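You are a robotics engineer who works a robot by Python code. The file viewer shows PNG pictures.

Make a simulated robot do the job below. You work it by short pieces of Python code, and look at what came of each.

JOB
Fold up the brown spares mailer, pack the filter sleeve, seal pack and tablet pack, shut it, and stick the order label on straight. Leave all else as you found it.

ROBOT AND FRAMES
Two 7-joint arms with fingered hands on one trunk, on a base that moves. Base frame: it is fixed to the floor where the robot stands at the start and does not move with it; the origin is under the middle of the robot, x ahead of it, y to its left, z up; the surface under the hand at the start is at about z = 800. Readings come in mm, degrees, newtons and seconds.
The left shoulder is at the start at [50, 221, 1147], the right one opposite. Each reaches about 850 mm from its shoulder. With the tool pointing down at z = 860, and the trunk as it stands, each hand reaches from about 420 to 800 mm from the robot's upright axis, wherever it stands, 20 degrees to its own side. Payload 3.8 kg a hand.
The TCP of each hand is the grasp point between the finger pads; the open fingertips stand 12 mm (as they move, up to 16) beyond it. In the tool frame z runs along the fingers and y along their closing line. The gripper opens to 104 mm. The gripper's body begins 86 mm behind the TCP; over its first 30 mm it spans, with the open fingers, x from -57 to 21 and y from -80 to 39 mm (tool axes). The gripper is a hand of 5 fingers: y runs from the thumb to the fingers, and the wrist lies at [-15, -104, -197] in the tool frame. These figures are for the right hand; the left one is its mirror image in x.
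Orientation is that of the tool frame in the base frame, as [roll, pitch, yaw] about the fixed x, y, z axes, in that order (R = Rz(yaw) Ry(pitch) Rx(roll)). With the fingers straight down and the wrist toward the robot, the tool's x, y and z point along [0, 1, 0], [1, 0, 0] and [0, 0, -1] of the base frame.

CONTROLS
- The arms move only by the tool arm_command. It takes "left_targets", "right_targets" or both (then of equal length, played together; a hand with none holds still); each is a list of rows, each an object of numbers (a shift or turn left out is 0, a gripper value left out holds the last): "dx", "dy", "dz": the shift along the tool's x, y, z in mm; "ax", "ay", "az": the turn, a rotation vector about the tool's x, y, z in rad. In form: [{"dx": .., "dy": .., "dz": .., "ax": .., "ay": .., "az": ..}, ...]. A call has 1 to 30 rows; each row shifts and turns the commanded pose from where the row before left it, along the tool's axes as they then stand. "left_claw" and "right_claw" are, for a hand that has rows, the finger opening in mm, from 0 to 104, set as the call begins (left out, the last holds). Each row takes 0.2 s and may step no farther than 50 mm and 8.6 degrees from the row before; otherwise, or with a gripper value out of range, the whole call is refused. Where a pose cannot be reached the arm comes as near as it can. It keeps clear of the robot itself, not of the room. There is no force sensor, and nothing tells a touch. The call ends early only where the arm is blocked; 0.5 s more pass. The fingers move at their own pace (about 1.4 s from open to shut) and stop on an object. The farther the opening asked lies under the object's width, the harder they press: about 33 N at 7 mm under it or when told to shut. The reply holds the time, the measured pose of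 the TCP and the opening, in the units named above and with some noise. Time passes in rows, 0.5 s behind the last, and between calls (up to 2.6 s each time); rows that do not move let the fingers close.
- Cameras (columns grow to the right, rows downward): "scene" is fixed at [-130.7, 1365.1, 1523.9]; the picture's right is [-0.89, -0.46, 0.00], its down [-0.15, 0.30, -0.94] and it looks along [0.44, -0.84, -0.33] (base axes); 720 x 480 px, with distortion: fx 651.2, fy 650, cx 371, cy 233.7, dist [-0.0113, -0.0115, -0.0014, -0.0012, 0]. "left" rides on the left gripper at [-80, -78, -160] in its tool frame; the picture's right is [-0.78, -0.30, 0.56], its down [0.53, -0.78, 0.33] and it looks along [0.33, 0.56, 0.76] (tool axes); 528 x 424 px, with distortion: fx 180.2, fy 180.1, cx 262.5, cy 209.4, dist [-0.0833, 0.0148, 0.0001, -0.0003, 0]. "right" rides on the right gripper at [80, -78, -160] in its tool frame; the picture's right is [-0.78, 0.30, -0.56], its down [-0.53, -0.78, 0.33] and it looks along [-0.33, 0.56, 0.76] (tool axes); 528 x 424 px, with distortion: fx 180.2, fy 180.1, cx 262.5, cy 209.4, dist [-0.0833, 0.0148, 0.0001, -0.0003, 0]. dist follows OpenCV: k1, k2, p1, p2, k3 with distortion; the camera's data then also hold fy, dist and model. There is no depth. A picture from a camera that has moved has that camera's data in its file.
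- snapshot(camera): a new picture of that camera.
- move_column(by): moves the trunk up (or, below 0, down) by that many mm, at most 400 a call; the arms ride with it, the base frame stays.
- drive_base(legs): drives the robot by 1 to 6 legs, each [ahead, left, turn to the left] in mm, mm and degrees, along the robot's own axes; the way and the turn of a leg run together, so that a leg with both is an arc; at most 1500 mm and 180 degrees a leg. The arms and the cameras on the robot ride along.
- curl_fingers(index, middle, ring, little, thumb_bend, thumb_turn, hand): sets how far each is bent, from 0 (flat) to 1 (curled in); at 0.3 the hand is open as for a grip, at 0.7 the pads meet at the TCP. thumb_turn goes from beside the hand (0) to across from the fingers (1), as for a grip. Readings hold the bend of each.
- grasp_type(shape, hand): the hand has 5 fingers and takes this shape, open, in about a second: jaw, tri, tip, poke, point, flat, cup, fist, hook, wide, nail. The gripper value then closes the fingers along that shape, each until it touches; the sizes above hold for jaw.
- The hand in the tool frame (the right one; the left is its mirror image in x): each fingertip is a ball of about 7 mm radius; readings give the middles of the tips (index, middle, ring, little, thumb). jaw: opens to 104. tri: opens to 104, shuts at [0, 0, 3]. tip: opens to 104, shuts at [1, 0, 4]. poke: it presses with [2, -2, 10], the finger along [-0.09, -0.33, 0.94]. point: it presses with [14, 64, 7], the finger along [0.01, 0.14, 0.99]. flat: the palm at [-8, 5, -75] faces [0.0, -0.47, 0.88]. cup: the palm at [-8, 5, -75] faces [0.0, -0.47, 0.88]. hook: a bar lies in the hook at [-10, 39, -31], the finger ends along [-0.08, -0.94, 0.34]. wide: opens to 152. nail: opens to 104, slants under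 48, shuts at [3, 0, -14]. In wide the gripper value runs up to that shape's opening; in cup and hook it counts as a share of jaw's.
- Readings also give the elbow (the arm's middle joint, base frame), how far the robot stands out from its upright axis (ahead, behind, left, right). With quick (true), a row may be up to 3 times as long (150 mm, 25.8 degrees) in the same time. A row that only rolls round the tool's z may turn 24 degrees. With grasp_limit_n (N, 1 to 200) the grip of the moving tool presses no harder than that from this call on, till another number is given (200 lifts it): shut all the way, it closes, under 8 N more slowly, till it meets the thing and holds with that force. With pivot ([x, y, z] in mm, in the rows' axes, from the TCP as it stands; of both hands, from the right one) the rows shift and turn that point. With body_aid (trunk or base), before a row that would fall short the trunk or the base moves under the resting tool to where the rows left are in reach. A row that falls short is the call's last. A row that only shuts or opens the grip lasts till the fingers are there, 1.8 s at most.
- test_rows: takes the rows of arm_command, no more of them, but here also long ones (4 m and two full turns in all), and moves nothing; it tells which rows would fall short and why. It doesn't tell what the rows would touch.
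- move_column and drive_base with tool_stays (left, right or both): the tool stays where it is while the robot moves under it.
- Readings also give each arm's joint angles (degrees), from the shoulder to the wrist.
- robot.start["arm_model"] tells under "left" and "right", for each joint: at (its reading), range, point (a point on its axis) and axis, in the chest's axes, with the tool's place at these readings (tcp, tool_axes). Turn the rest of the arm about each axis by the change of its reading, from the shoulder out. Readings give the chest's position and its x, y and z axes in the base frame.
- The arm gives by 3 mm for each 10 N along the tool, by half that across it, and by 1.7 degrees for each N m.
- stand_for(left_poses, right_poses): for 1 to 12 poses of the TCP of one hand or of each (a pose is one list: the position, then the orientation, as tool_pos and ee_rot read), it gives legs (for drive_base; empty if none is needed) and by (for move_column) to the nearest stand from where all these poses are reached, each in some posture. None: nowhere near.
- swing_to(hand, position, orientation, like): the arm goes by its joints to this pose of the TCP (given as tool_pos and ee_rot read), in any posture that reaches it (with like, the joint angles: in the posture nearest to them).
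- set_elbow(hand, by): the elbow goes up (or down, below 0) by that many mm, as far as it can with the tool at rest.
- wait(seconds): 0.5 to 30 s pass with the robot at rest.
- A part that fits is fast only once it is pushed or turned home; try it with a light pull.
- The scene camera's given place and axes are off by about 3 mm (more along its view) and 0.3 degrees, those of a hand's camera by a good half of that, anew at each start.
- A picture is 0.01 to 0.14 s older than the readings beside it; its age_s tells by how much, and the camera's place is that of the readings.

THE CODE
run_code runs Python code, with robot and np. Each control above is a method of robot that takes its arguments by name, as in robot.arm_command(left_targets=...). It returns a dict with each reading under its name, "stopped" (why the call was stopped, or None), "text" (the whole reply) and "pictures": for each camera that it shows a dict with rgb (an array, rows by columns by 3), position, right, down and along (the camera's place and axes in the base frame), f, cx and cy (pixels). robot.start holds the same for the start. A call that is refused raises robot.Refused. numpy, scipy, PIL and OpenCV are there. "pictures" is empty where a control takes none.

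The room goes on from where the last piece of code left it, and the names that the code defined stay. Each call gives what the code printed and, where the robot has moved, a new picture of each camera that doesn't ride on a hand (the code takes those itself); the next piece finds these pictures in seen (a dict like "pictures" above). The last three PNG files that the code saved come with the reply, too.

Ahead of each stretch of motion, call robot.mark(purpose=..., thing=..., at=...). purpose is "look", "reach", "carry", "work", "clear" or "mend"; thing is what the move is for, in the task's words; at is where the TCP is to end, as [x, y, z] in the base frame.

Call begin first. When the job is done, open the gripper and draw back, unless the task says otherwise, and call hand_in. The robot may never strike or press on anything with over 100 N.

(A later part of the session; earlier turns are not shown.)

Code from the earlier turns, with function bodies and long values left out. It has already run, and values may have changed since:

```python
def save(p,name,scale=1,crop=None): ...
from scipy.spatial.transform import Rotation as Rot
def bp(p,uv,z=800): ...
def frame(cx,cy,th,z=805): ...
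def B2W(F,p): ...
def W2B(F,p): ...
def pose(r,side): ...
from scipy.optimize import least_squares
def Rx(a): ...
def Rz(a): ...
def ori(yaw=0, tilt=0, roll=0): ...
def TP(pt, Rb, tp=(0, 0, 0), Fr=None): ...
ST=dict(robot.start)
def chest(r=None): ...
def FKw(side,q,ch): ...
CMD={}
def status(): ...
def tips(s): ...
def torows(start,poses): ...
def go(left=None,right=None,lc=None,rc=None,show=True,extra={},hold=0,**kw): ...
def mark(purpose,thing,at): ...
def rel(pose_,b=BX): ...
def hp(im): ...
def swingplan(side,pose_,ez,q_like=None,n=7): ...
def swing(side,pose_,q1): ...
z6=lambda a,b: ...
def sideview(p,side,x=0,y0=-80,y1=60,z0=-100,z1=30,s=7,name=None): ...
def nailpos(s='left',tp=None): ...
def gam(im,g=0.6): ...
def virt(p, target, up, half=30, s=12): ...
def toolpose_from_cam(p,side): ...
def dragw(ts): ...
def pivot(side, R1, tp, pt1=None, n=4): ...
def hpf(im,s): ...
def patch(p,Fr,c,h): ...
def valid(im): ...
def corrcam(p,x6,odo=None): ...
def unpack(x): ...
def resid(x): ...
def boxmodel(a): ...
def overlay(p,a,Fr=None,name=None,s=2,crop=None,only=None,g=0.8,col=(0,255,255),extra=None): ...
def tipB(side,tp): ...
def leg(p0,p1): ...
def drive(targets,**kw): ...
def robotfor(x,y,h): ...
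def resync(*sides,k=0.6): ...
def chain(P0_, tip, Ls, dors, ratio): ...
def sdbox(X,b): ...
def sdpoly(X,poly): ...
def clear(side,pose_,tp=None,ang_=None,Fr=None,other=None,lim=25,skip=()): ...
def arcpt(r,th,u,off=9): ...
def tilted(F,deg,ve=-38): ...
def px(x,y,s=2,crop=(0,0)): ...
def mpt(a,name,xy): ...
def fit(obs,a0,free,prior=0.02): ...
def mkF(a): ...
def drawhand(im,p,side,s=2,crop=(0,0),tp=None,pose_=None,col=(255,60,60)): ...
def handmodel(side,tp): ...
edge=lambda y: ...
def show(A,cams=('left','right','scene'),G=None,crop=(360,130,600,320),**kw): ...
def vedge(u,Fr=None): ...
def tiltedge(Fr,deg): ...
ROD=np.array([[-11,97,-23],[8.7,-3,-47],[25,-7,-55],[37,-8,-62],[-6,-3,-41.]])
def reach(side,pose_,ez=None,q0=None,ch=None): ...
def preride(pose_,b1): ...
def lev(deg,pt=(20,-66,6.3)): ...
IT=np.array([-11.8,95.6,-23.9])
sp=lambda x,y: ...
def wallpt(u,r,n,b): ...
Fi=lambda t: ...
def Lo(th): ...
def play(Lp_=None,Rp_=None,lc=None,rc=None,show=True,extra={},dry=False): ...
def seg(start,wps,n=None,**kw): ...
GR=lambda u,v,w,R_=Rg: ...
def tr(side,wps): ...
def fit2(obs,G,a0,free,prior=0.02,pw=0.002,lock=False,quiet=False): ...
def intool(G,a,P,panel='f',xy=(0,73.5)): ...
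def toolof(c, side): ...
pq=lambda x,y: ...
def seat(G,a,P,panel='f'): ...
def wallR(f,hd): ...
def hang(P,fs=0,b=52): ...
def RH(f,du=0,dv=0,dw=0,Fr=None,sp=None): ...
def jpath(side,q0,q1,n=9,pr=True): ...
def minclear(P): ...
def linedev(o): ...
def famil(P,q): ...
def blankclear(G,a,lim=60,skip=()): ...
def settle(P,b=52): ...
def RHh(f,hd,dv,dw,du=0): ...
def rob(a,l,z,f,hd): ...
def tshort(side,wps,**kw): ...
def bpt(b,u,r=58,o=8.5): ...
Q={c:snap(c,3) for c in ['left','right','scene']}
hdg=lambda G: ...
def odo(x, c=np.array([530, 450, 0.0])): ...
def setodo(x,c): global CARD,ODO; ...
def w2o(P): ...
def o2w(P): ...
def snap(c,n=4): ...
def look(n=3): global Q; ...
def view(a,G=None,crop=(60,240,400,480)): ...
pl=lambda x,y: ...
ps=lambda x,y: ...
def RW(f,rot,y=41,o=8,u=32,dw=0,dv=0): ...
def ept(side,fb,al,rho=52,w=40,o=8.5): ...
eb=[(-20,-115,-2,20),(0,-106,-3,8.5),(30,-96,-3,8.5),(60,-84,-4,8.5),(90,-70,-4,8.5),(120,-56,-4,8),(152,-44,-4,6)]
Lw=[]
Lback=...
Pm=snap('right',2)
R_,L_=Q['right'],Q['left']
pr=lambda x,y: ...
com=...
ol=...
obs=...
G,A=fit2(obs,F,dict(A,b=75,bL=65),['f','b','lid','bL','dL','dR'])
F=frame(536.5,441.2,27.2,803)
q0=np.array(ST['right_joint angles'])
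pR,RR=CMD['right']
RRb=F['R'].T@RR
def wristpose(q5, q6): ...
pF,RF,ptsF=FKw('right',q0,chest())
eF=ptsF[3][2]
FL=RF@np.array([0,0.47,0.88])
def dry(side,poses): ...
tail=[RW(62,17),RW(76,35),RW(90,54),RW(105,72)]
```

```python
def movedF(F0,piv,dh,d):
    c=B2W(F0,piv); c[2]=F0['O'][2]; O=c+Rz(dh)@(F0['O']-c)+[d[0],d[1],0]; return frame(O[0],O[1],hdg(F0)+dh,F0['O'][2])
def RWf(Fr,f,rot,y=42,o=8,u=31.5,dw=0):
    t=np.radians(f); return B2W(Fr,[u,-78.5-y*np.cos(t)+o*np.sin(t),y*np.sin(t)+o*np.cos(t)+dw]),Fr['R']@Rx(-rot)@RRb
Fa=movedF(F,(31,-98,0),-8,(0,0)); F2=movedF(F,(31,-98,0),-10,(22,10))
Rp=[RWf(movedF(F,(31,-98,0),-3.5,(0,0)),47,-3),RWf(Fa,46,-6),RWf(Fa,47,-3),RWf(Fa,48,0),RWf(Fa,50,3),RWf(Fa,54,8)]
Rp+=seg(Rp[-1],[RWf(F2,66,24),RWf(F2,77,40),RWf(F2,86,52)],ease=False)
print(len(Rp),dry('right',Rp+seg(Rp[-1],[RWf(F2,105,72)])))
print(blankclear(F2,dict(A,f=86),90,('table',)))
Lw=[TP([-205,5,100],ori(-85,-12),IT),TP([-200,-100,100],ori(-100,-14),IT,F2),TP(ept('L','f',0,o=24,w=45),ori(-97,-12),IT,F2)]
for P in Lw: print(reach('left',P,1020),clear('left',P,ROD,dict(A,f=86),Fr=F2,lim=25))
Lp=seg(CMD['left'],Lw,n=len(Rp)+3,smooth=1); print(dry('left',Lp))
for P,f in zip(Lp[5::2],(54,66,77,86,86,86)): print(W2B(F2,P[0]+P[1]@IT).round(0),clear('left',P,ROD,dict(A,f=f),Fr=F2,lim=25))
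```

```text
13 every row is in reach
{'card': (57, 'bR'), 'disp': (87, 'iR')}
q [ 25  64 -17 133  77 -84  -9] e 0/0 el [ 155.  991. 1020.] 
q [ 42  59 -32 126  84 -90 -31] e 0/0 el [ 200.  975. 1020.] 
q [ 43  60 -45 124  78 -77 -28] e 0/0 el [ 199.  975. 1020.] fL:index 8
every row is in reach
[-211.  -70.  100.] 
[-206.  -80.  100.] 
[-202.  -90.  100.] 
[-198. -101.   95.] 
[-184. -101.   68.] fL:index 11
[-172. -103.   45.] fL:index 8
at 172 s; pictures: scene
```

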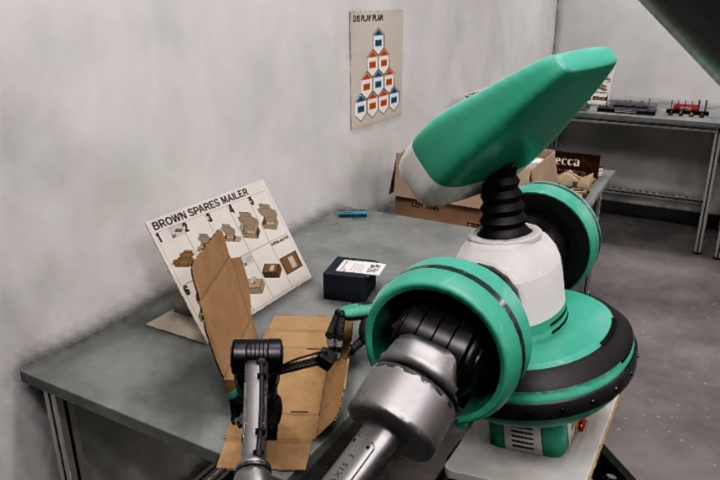

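```python
mark('work','front wall of the brown spares mailer',Rp[-1][0])
Lp=seg(CMD['left'],Lw[:2],n=len(Rp),smooth=1)
play(Lp,Rp); print(ST['right_fingertips'])
look(); view(dict(A,f=86),F2)
```

```text
left box [-285.7    7.3   99.3] err [-1.4 -1.8 -0.6] aerr [-0.1 -0.2 -0. ] w 85.2 elbow [200.9, 969.1, 1008.7] q [ 40.  57. -28. 126.  83. -92. -31.]
right box [ 39.8 -50.1  41. ] err [ 2.9 -0.4 -1.5] aerr [-0.7  0.2  0.1] w 0.4 elbow [281.3, 74.7, 1127.1] q [  97.   53. -104.   99.  102.  -54.   33.]
[[5.7, -2.4, 1.8], [-9.2, -1.0, 2.8], [-26.7, -1.3, -0.8], [-42.0, 2.0, -12.0], [3.4, -13.7, 1.5]]
at 176 s; pictures: scene, a.png, b.png, c.png
```

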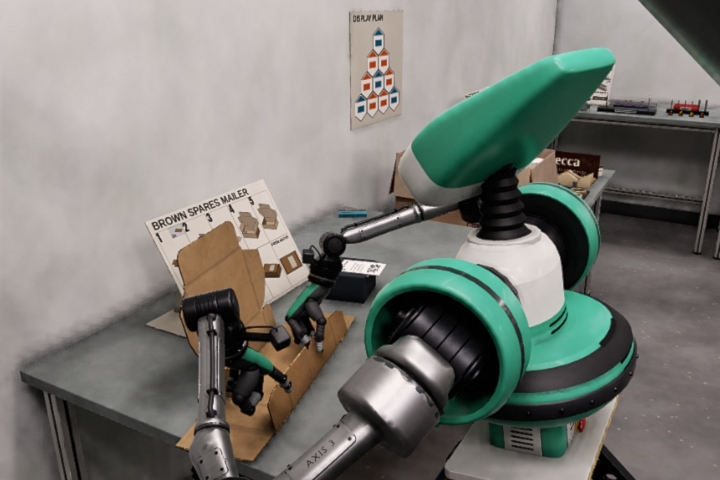

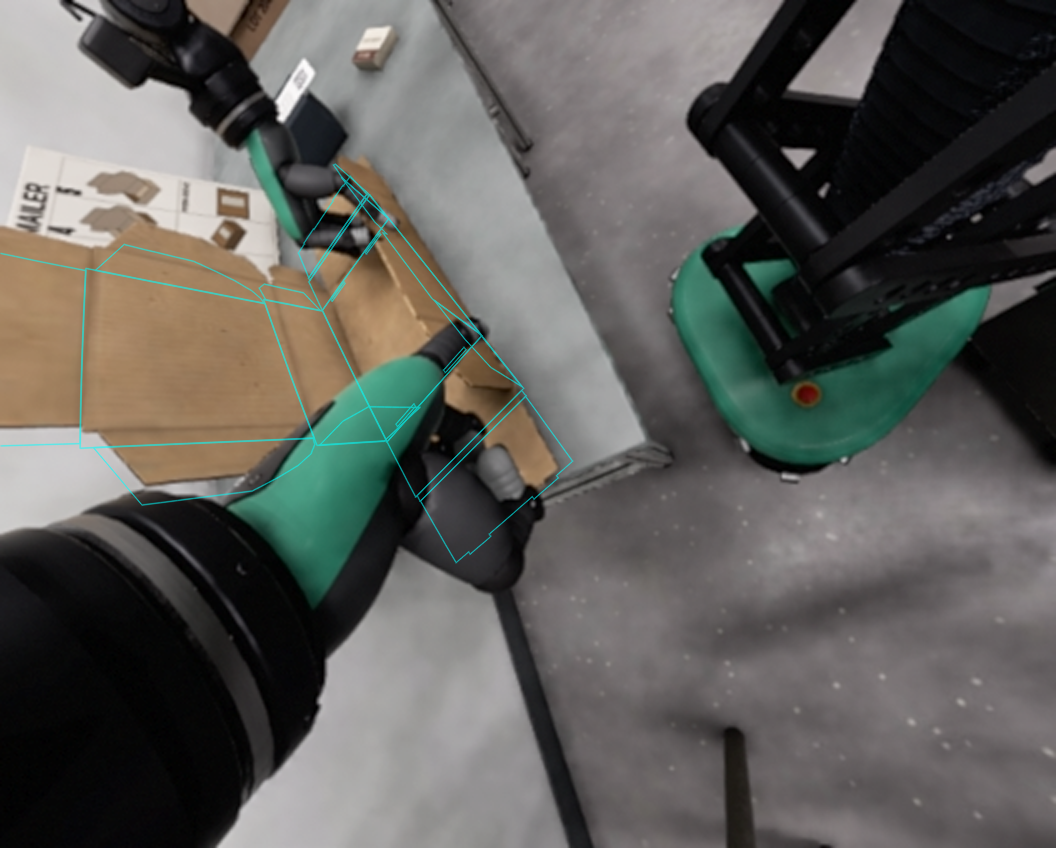

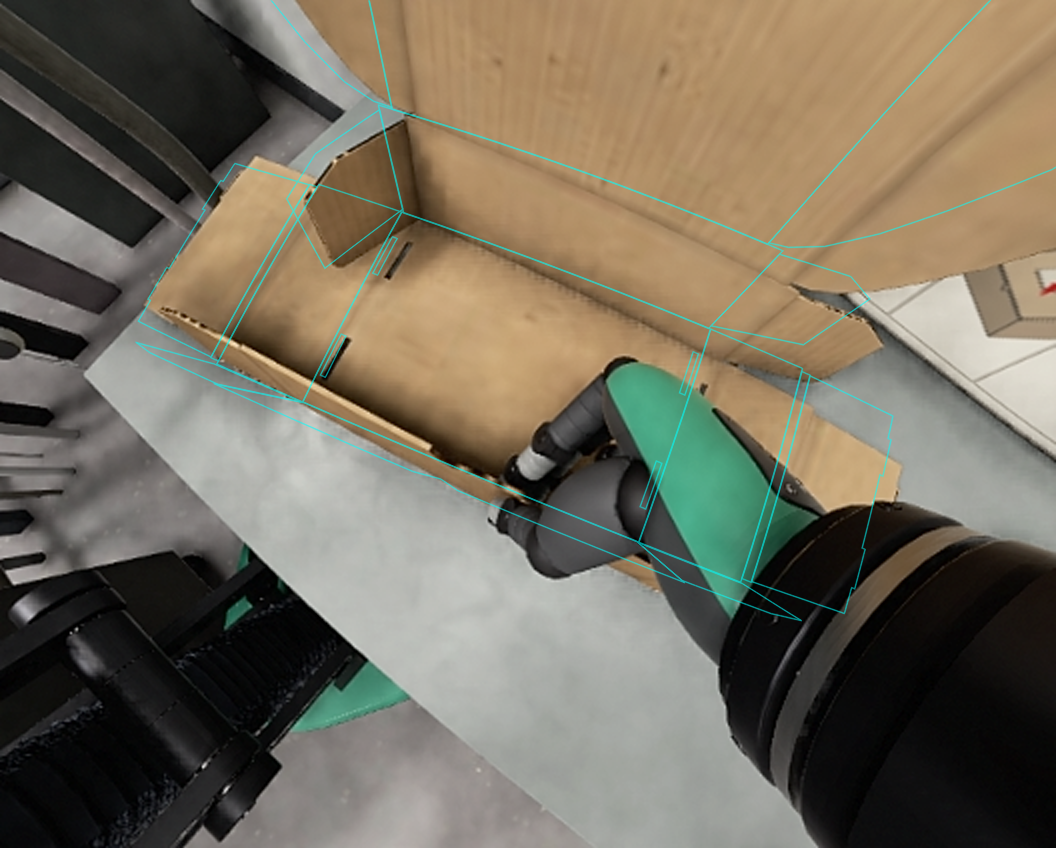

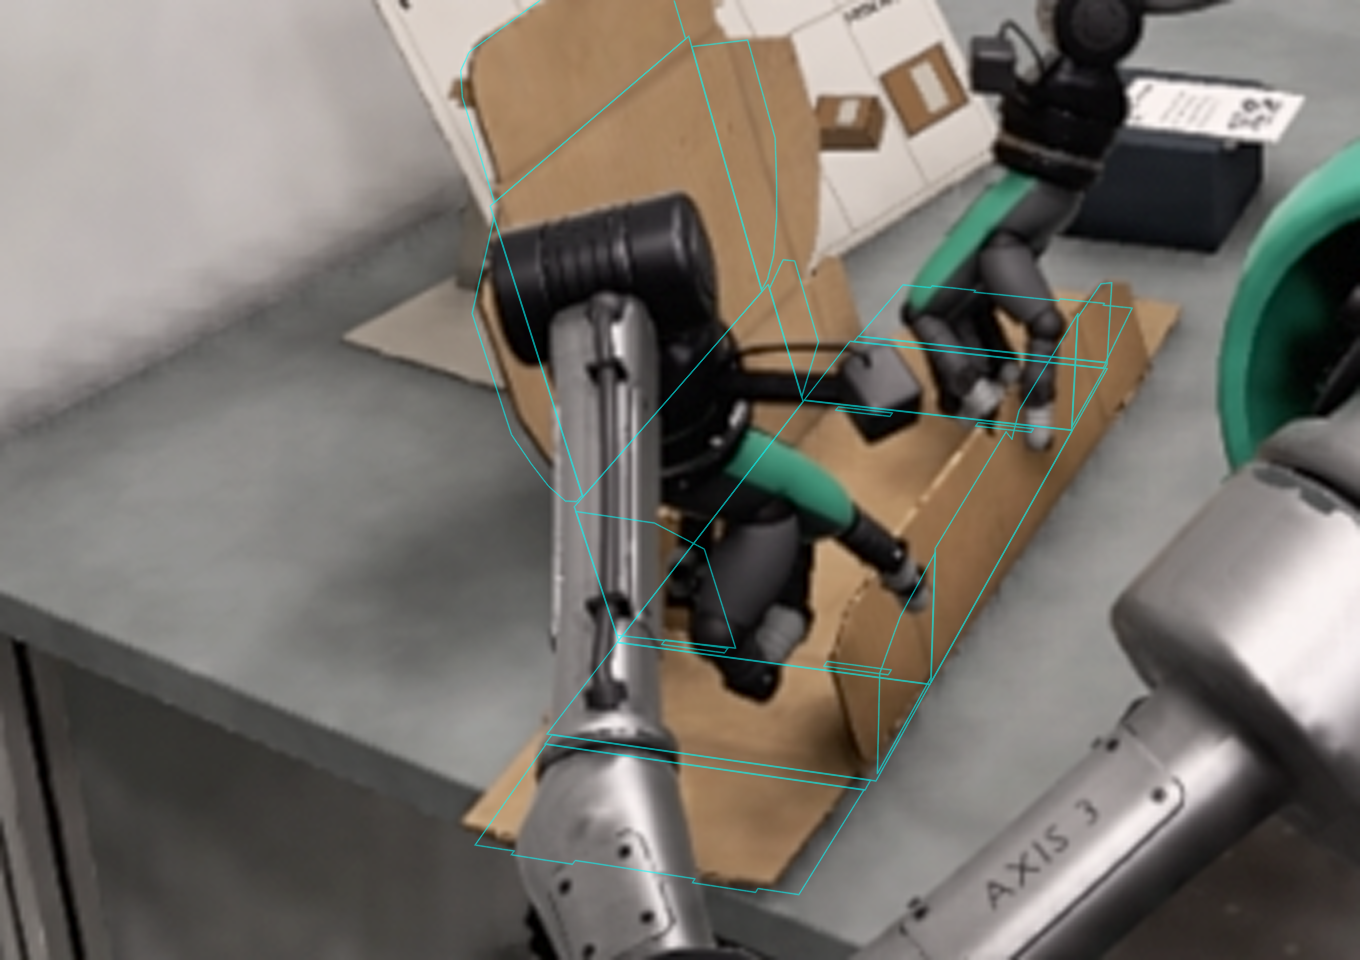

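```python
R_,L_,S_=Q['right'],Q['left'],Q['scene']; ps=lambda x,y:px(x,y,4,(60,240))
obs=[(R_,px(*u),*k) for u,k in [((417,222),('base',(-121.5,78.5))),((256,156),('iL',(73,71))),((337,358),('base',(-116.5,-41))),((399,260),('base',(-116.5,41))),((431,445),('f',(-11,73.5))),((231,342),('f',(-120,73.5))),((337,267),('bL',(3,74))),((306,203),('bL',(56,74))),((407,113),('b',(-120,73.5))),((794,285),('b',(120,73.5))),((733,364),('base',(121.5,78.5))),((883,346),('bR',(56,74))),((820,380),('bR',(3,74))),((902,466),('iR',(73,71)))]]
obs+=[(L_,px(*u),*k) for u,k in [((560,467),('iL',(-73,71))),((364,156),('iR',(-73,71))),((83,431),('lid',(-111,152))),((146,484),('dL',(126,63))),((136,222),('dR',(126,63))),((518,388),('fL',(3,74)))]]
obs+=[(S_,ps(*u),*k) for u,k in [((463,822),('iL',(73,71))),((776,882),('iL',(-73,71))),((1180,306),('iR',(-73,71))),((790,38),('dR',(126,63)))]]
G,A=fit2(obs,F2,dict(A,f=100),['f','b','lid','bL','bR','dL','dR','fL']); intool(G,A,pose(ST,'right')); print(hdg(G),B2W(G,boxmodel(A)[0]['base']).round(1))
view(A,G)
```

```text
O [562.3 427.1 804.2] rot [-0.7  1.4 -4.6] {'f': 102.5, 'b': 76.3, 'lid': 2.9, 'bL': 76.4, 'bR': -14.1, 'dL': 19.0, 'dR': -1.2, 'fL': -2.8} res [ 0.7 -1.1  0.9  1.4 -0.1 -0.2 -0.6  0.9 -1.1 -0.2  3.8  0.7  0.3  1.6 -0.1 -2.5 -1.1 -0.1  2.5  1.9 -6.7 -1.4  0.  -0.9 -4.   2.2 -1.5 -1.3 -0.7  0.4 -2.1
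 -0.4  0.6 -0.4 -2.2 -0.  -2.2  0.3 -1.1 -0.7  1.   0.5 -0.7  0.1  0.9 -0.1  0.3 -0.9]
TCP in panel f [32.  40.8  8.2] panel axes in tool [[-0.91, -0.12, -0.39], [0.41, -0.2, -0.89], [-0.02, 0.97, -0.23]]
12.558317921698368 [[459.3 528.7 805.7]
 [512.2 291.5 806.9]
 [665.4 325.6 802.7]
 [612.5 562.8 801.5]]
at 176 s; pictures: a.png, b.png, c.png
```

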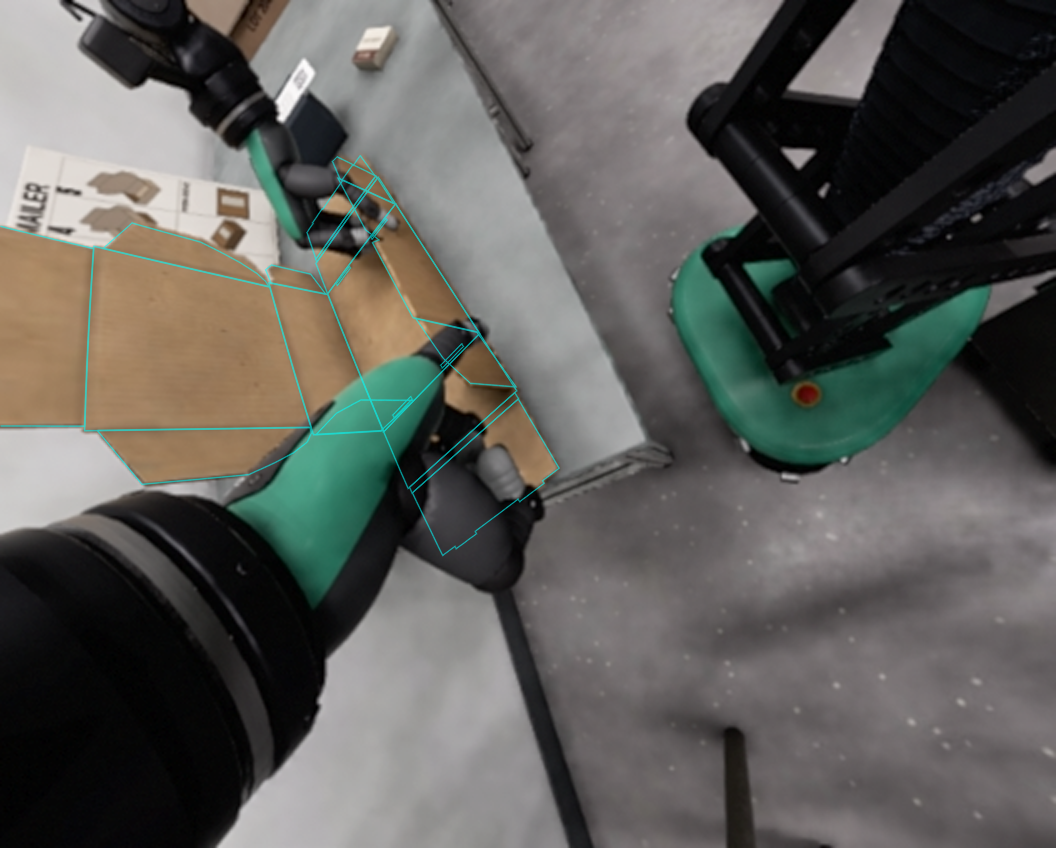

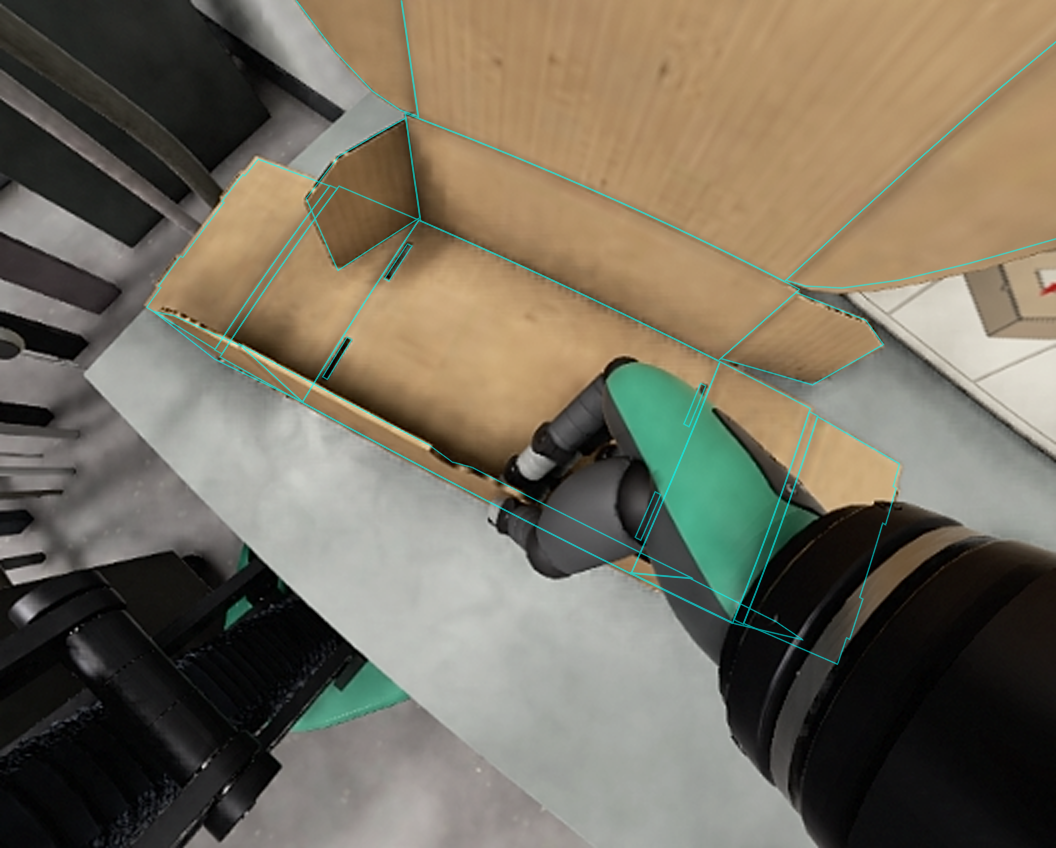

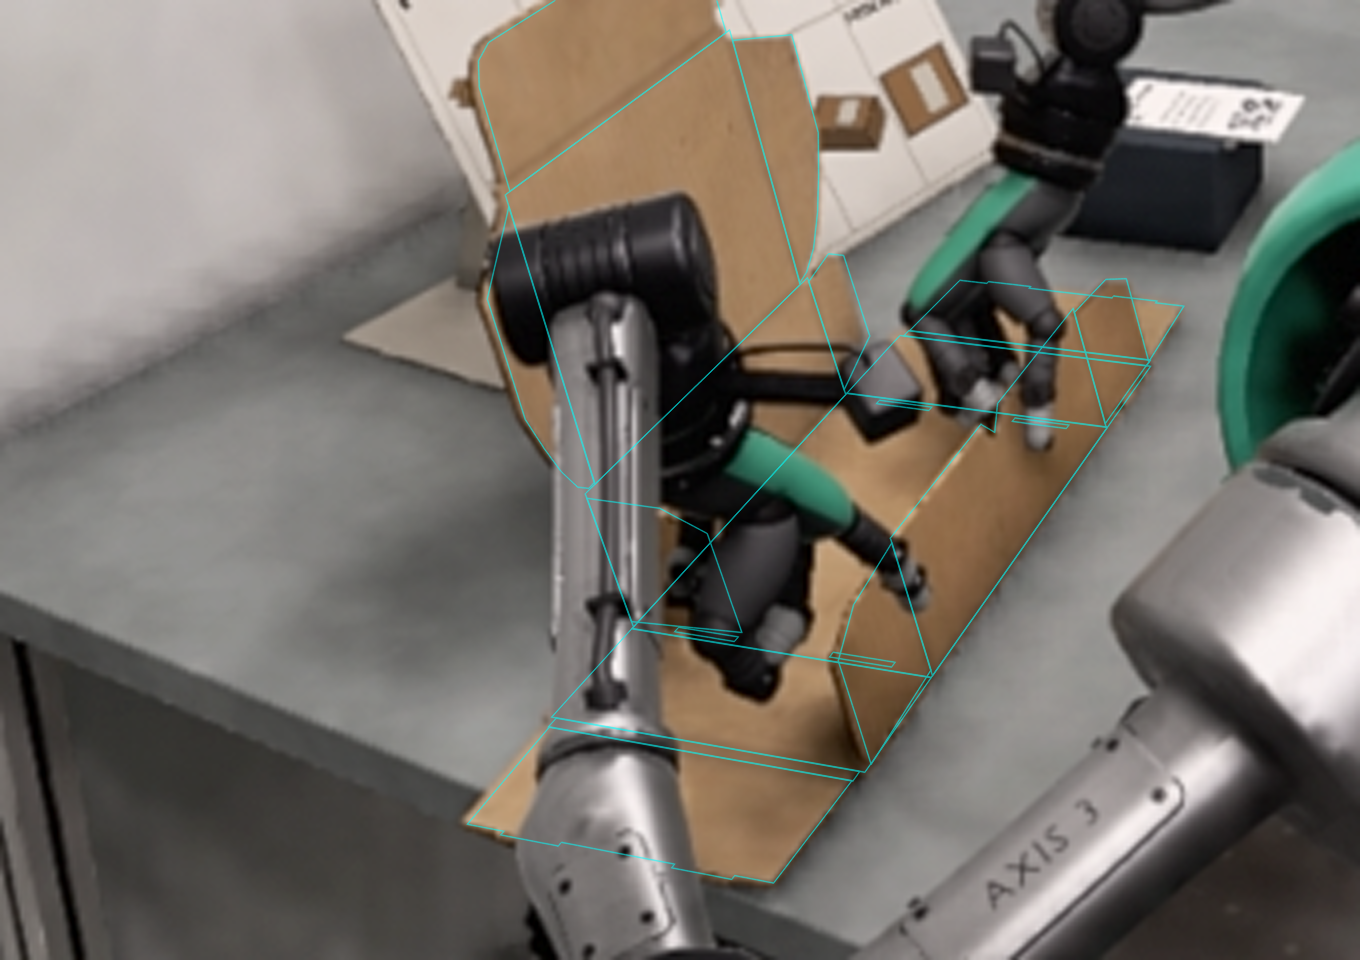

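```python
SP,SM=seat(G,A,pose(ST,'right')); 
F=frame(562.3-4,427.1+20,12.6,803)
Rp=seg(CMD['right'],[RH(83)],n=5); print(W2B(F,Rp[-1][0]),dry('right',Rp))
def ept(side,fb,al,rho=52,w=42,o=8.5,dv=0):
    s=-1 if side=='L' else 1; g=1 if fb=='b' else -1; t=np.radians(al)
    return np.array([s*(120+rho*np.cos(t)+o*np.sin(t)), g*(78.5+dv-rho*np.sin(t)+o*np.cos(t)), w])
resync('left')
L0=[TP([-190,-108,92],ori(-95,-14),IT),TP(ept('L','f',0,o=24,w=45,dv=4),ori(-92,-12),IT)]
ef=[(0,-92,-10,8.5),(30,-92,-8,8.5),(60,-92,-8,8.5),(90,-93,-10,8.5),(120,-95,-14,8),(158,-97,-18,6)]
L1=[TP(ept('L','f',al,o=o,dv=4),ori(yaw,tilt),IT) for al,yaw,tilt,o in ef]
for P,e in zip(L1,ef): print(e[0],reach('left',P,1020),clear('left',P,ROD,dict(A,f=85,fL=e[0]),other=(Rp[-1],None),lim=14))
L2=[TP(ept('L','f',125,o=9,dv=4),ori(-95,-14),IT),TP(ept('L','f',85,o=14,dv=4),ori(-92,-10),IT),TP([-200,-15,50],ori(-90,-4),IT),TP([-290,0,30],ori(-90,4),IT)]
Lp=seg(CMD['left'],L0,n=6)+seg(L0[-1],L1,v=26,ease=False)+seg(L1[-1],L2,v=34)
t=dry('left',Lp); print(len(Lp),t)
if 'every' in t:
    mark('work','left front ear of the mailer',L1[-1][0])
    play(Lp,Rp); look(); view(dict(A,f=85,fL=76))
```

```text
[ 32.  -75.3  41.5] every row is in reach
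0 q [ 38  62 -39 122  81 -75 -34] e 0/0 el [ 184.  984. 1020.] fL:index -3
30 q [ 43  61 -42 116  84 -73 -38] e 0/0 el [ 196.  979. 1020.] fL:index -0
60 q [ 50  57 -48 110  84 -73 -38] e 0/0 el [ 220.  967. 1020.] fL:index -1
90 q [ 57  52 -54 106  82 -75 -36] e 0/0 el [ 249.  947. 1020.] fL:index -1
120 q [ 62  45 -58 103  79 -80 -33] e 0/0 el [ 278.  923. 1020.] fL:index -1
158 q [ 65  40 -62 105  76 -84 -28] e 0/0 el [ 298.  900. 1020.] fL:index -2
21 every row is in reach
left box [-381.8   13.4   -1. ] err [ 1.9  1.6 -0.5] aerr [ 0.1  0.1 -0.1] w 85.1 elbow [151.1, 982.0, 1001.4] q [ 22.  60. -16.  94.  99. -75. -70.]
right box [ 36.3 -78.2  42.4] err [ 4.3 -2.9  0.9] aerr [-0.8  0.2 -0.5] w 0.4 elbow [233.7, 40.3, 1127.7] q [  96.   64. -107.  118.   75.  -35.   48.]
at 181 s; pictures: scene, a.png, b.png, c.png
```

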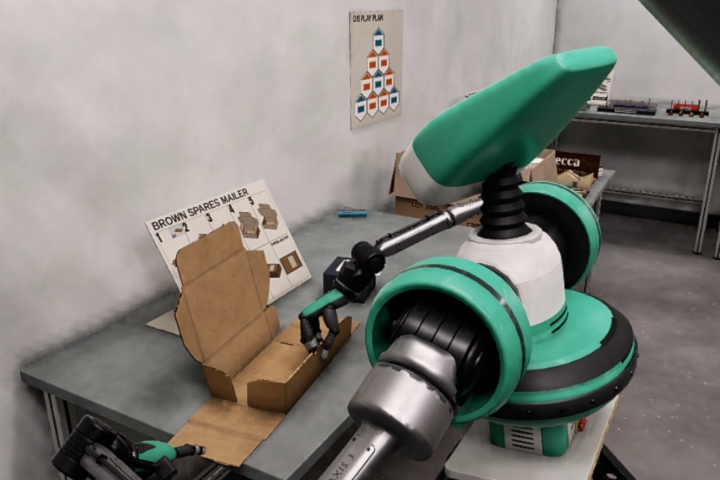

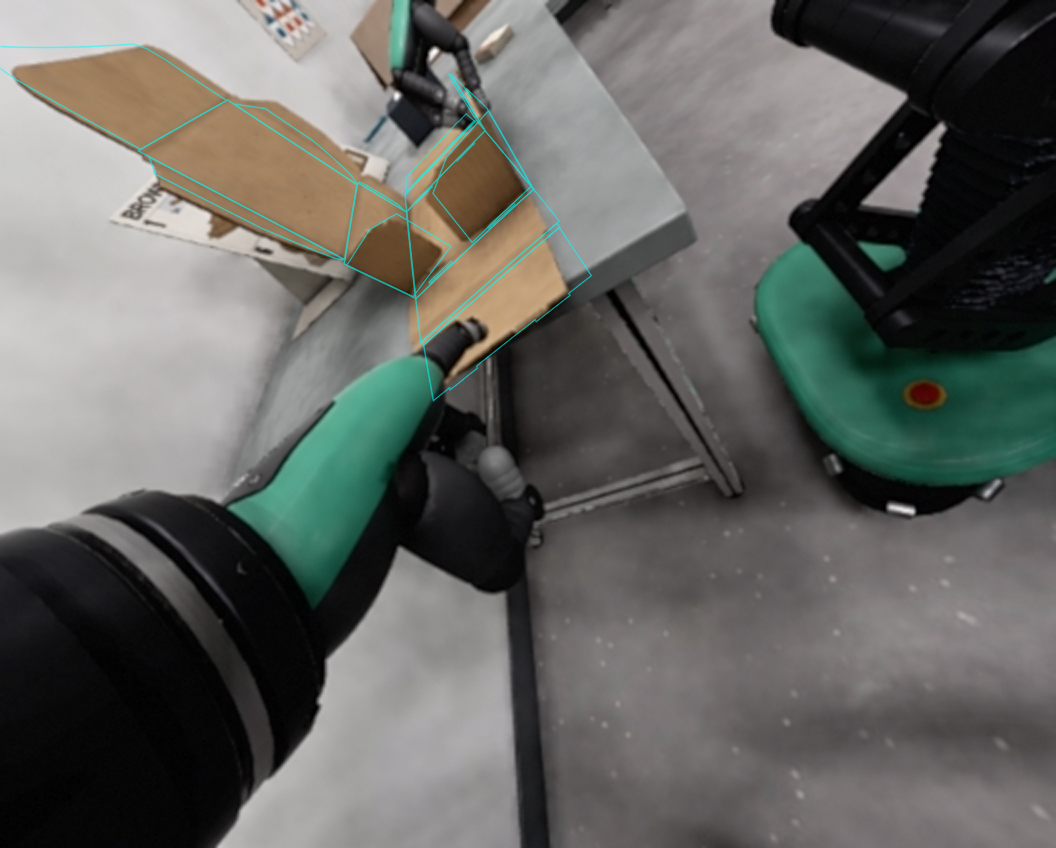

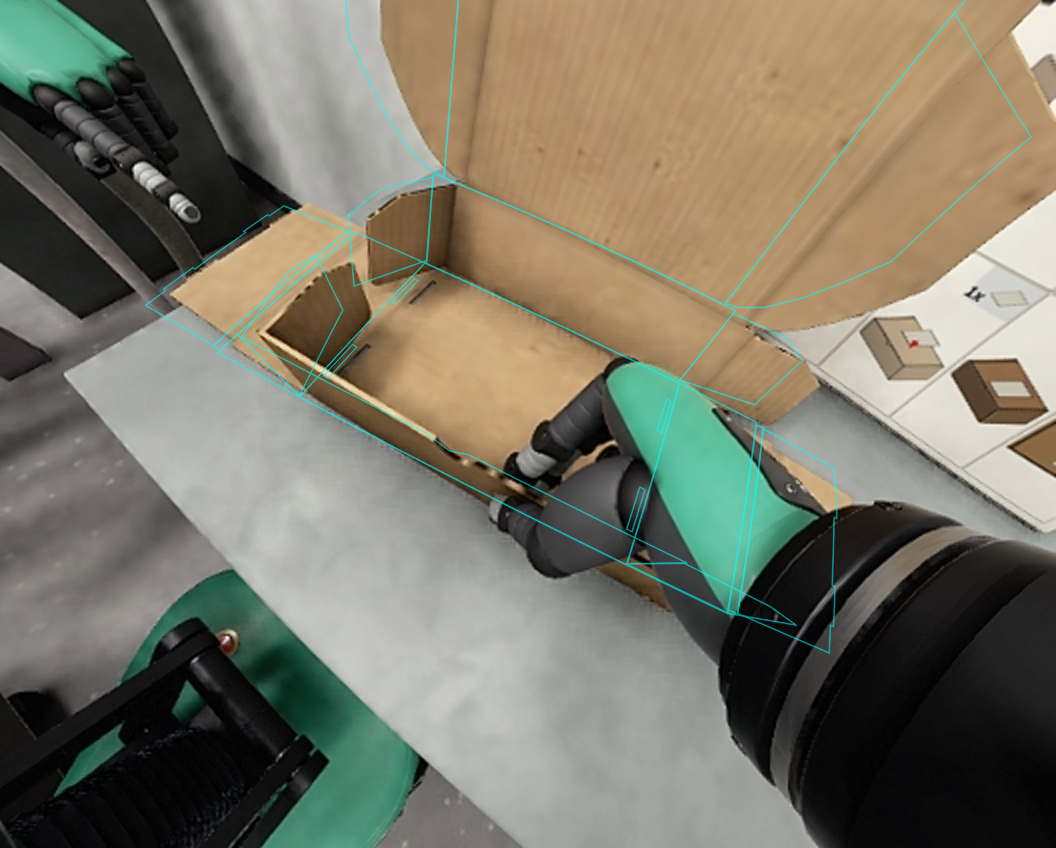

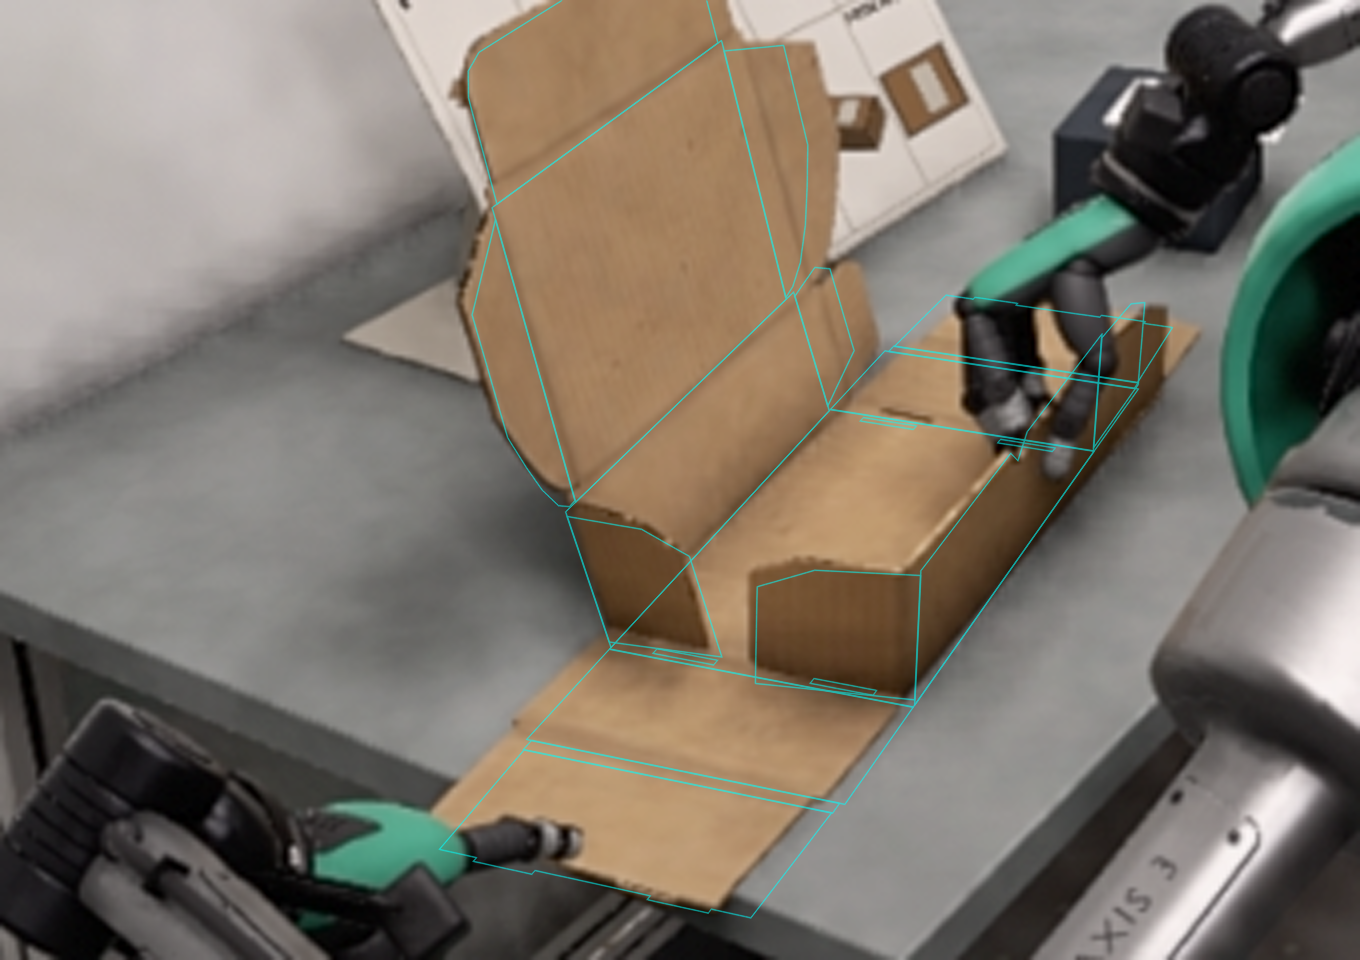

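```python
look(5); R_,L_,S_=Q['right'],Q['left'],Q['scene']
obs=[(R_,px(*u),*k) for u,k in [((444,268),('base',(-121.5,78.5))),((308,203),('iL',(73,71))),((170,293),('iL',(-73,71))),((422,292),('base',(-116.5,41))),((437,438),('f',(-11,73.5))),((263,335),('f',(-120,73.5))),((370,283),('bL',(3,74))),((367,220),('bL',(56,74))),((370,315),('fL',(3,74))),((352,264),('fL',(56,74))),((458,181),('b',(-120,73.5))),((749,326),('b',(120,73.5))),((821,386),('bR',(56,74))),((762,427),('bR',(3,74)))]]
obs+=[(L_,px(*u),*k) for u,k in [((567,292),('iL',(-73,71))),((140,151),('lid',(-111,152))),((461,237),('fL',(3,74))),((426,192),('fL',(56,74))),((441,253),('bL',(3,74))),((406,219),('bL',(56,74)))]]
obs+=[(S_,ps(*u),*k) for u,k in [((717,908),('iL',(-73,71))),((1200,328),('iR',(-73,71))),((813,43),('dR',(126,63))),((513,722),('sL',(78.5,73.5))),((908,416),('base',(116.5,41))),((752,660),('fL',(3,74))),((750,573),('fL',(56,74))),((709,648),('bL',(3,74))),((912,698),('base',(-121.5,-78.5)))]]
G,A=fit2(obs,F,dict(A,f=87,fL=85),['f','b','lid','bL','bR','dL','fL']); intool(G,A,pose(ST,'right')); print(hdg(G),B2W(G,boxmodel(A)[0]['base']).round(1))
print('table corner',W2B(G,bp(L_,px(686,212),800.5)),W2B(G,bp(R_,px(65,375),800.5)),'left edge',W2B(G,bp(L_,px(585,270),800.5)),W2B(G,bp(R_,px(165,310),800.5)),W2B(G,bp(S_,ps(440,795),800.5)))
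overlay(R_,A,G,'a.png',4,(60,60,340,260)); overlay(L_,A,G,'b.png',6,(150,30,320,210)); overlay(S_,A,G,'c.png',6,(160,300,370,480));
```

```text
O [561.6 438.2 800.2] rot [ 0.2 -0.5 -3.3] {'f': 85.0, 'b': 77.1, 'lid': 1.7, 'bL': 74.0, 'bR': -9.3, 'dL': 19.0, 'fL': 83.7} res [-0.3 -1.4  0.2  0.1  1.1  1.6  0.4  0.3 -0.1  0.1 -1.8 -1.2  0.3  1.1  0.  -1.7  1.4 -0.9 -0.3 -1.6 -1.4 -1.2  1.1  1.1 -0.9  0.1  2.7 -0.   0.8 -0.7  3.7
  0.3  0.7  2.8 -0.5  2.1  2.  -0.4 -6.7  0.4  0.7 -0.4 -0.7  1.2  0.3 -0.7  1.6 -0.7 -0.6  0.7  0.5  0.2  1.7 -1.8  0.4  0.7 -2.8  1.3]
TCP in panel f [31.4 45.7  5.2] panel axes in tool [[-0.91, -0.17, -0.38], [0.41, -0.19, -0.89], [-0.07, 0.97, -0.24]]
9.295070735044042 [[464.5 545.5 799.7]
 [503.7 305.7 799.2]
 [658.7 331.  800.8]
 [619.4 570.8 801.2]]
table corner [[-278.7 -155.9    1.3]] [[-268.7 -158.4    1.3]] left edge [[-266.8  -88.9    0.7]] [[-264.3  -85.3    0.6]] [[-253.3   79.1   -1. ]]
at 181 s; pictures: a.png, b.png, c.png
```

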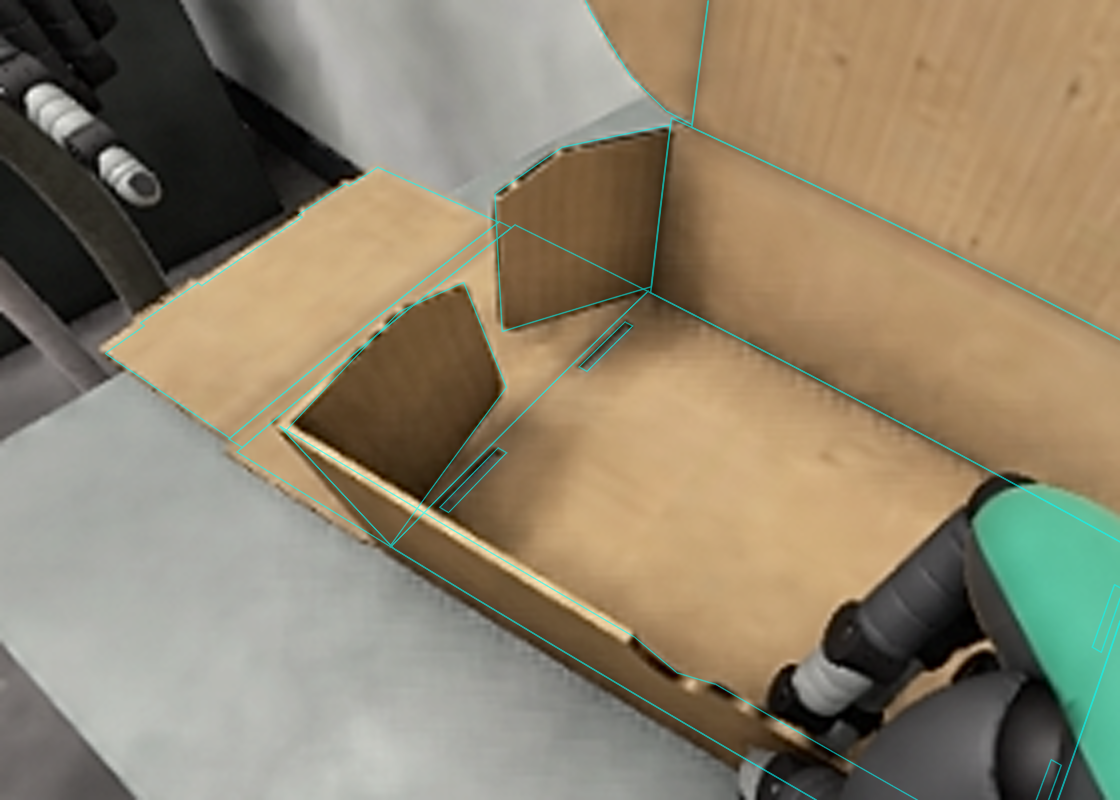

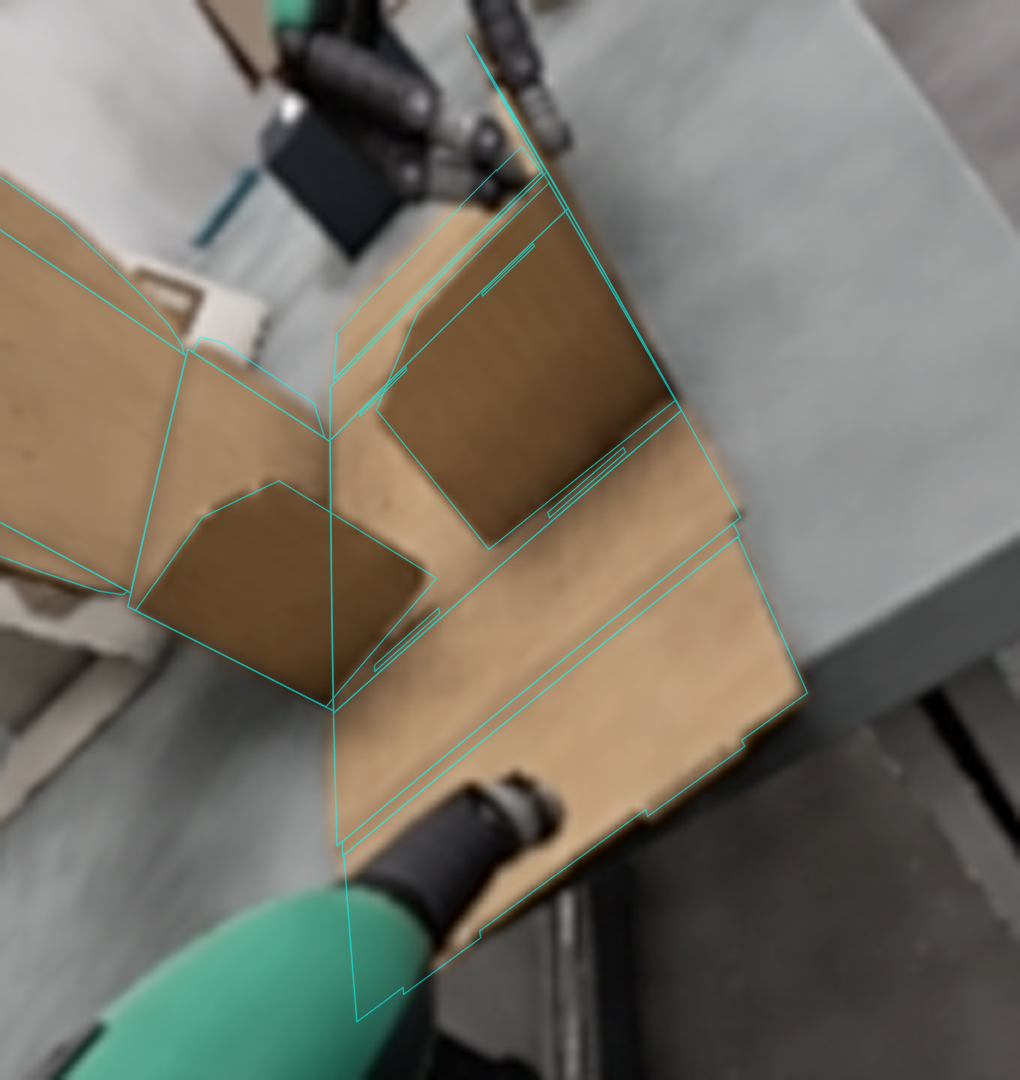

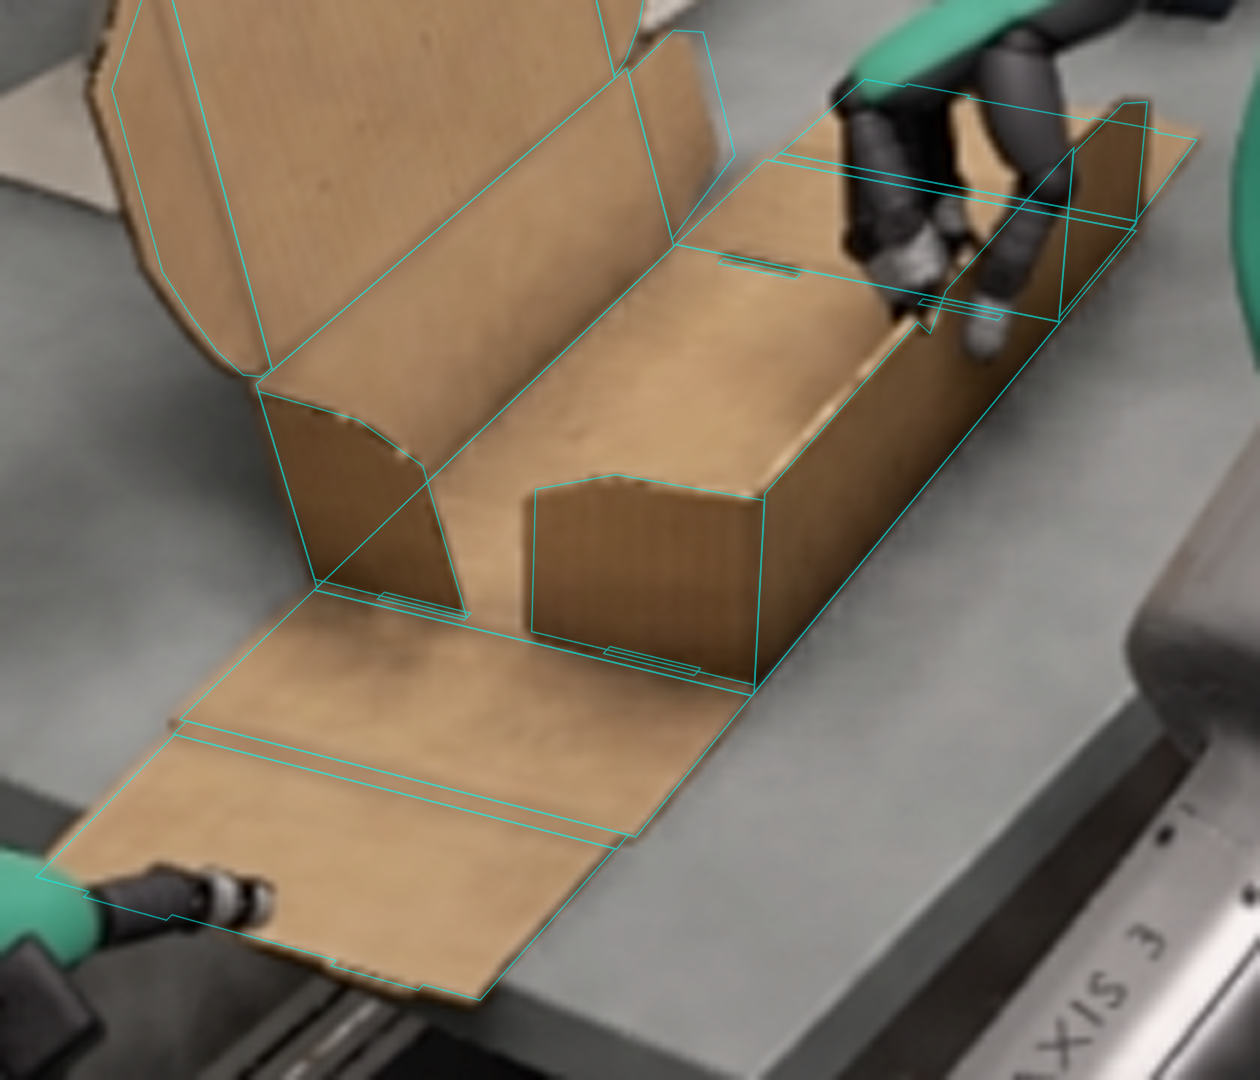

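```python
F=frame(561.6,438.2,9.3,803); d=F['R']@[-22,0,0]; F=frame(F['O'][0]+d[0],F['O'][1]+d[1],9.3,803)
def wing(s,O,ph,dd=58,o=8.5,v=0):
    # ball centre on the inner panel's outer face; s=-1 left, +1 right
    t=np.radians(O); t2=np.radians(O+ph)
    a=-73.5*np.cos(t)-dd*np.cos(t2)-o*np.sin(t2); w=73.5*np.sin(t)+dd*np.sin(t2)-o*np.cos(t2)
    return np.array([s*(121.5-a),v,w])
sh=[(10,7,4),(25,17,2),(40,28,-2),(55,38,-8),(70,49,-14),(85,62,-20),(92,80,-25),(92,98,-28)]
L0=[TP([-318,-25,5],ori(-90,4),IT),TP([-296,-32,-15],ori(-90,4),IT),TP([-264,-32,-15],ori(-90,4),IT)]
L1=[TP([-263,-32,2],ori(-90,4),IT)]+[TP(wing(-1,O,ph,v=-32),ori(-90,t),IT) for O,ph,t in sh]
Rs=(CMD['right'][0]+d,CMD['right'][1])
for P in L0: print(reach('left',P,1000),clear('left',P,ROD,A,lim=14))
for P,(O,ph,t) in zip(L1[1:],sh): print(O,ph,reach('left',P,1020),clear('left',P,ROD,dict(A,sL=O,rL=ph),other=(Rs,None),lim=14))
resync('left')
Lp=seg(CMD['left'],L0,v=18,smooth=1)+seg(L0[-1],L1,v=26)
print(len(Lp),dry('left',Lp),tips('left')[0])
```

```text
q [ 20  60 -15  86 102 -78 -82] e 0/0 el [ 147.  983. 1000.] 
q [ 20  61 -21  88 102 -73 -81] e 0/0 el [ 147.  983. 1000.] 
q [ 24  60 -26  91 101 -70 -77] e 0/0 el [ 155.  981. 1000.] iL:index -3
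10 7 q [ 28  64 -29  96 104 -69 -72] e 0/0 el [ 159.  990. 1020.] iL:index -8
25 17 q [ 30  63 -24 101 100 -75 -63] e 0/0 el [ 166.  989. 1020.] iL:index -1
40 28 q [ 38  60 -27 105  94 -81 -52] e 0/0 el [ 189.  980. 1020.] iL:index -2
55 38 q [ 50  54 -33 107  88 -88 -41] e 0/0 el [ 229.  959. 1020.] iL:index -3
70 49 q [ 59  45 -40 106  81 -95 -33] e 0/0 el [ 271.  926. 1020.] iL:index -4
85 62 q [  64   36  -47  102   74 -100  -27] e 0/0 el [ 306.  886. 1020.] iL:index -5
92 80 q [  67   30  -51   98   70 -102  -25] e 0/0 el [ 322.  860. 1020.] iL:index -6
92 98 q [  67   29  -54   96   68 -102  -25] e 0/0 el [ 326.  852. 1020.] iL:index -6
22 every row is in reach [-275.7  -15.9   30.4]
at 181 s; pictures: scene
```

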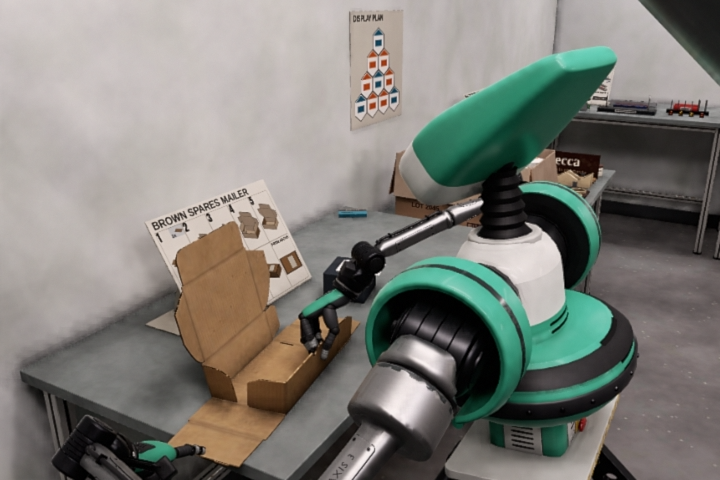

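```python
mark('work','left side wall of the mailer',L1[-1][0])
play(Lp,seg(CMD['right'],[Rs],n=3)); print(tips('left')[0],ST['right_fingertips'])
look(); view(dict(A,sL=92,rL=98),crop=(100,250,400,480))
```

```text
left box [-155.4  -21.4   97. ] err [ 0.6 -1.2  1.5] aerr [ 0.1 -0.5  0.2] w 87.2 elbow [321.5, 848.7, 1012.7] q [  66.   28.  -52.   97.   66. -104.  -25.]
right box [ 31.6 -75.6  41.2] err [ 4.6 -0.5 -0.3] aerr [-0.8  0.1 -0.5] w 0.4 elbow [247.3, 45.7, 1123.5] q [  95.   61. -107.  118.   71.  -36.   54.]
[-55.7 -37.7  76.5] [[6.2, -1.8, 3.0], [-10.9, -0.6, 3.2], [-27.2, -2.0, -1.0], [-42.0, 2.0, -12.0], [1.4, -12.3, 0.9]]
at 186 s; pictures: scene, a.png, b.png, c.png
```

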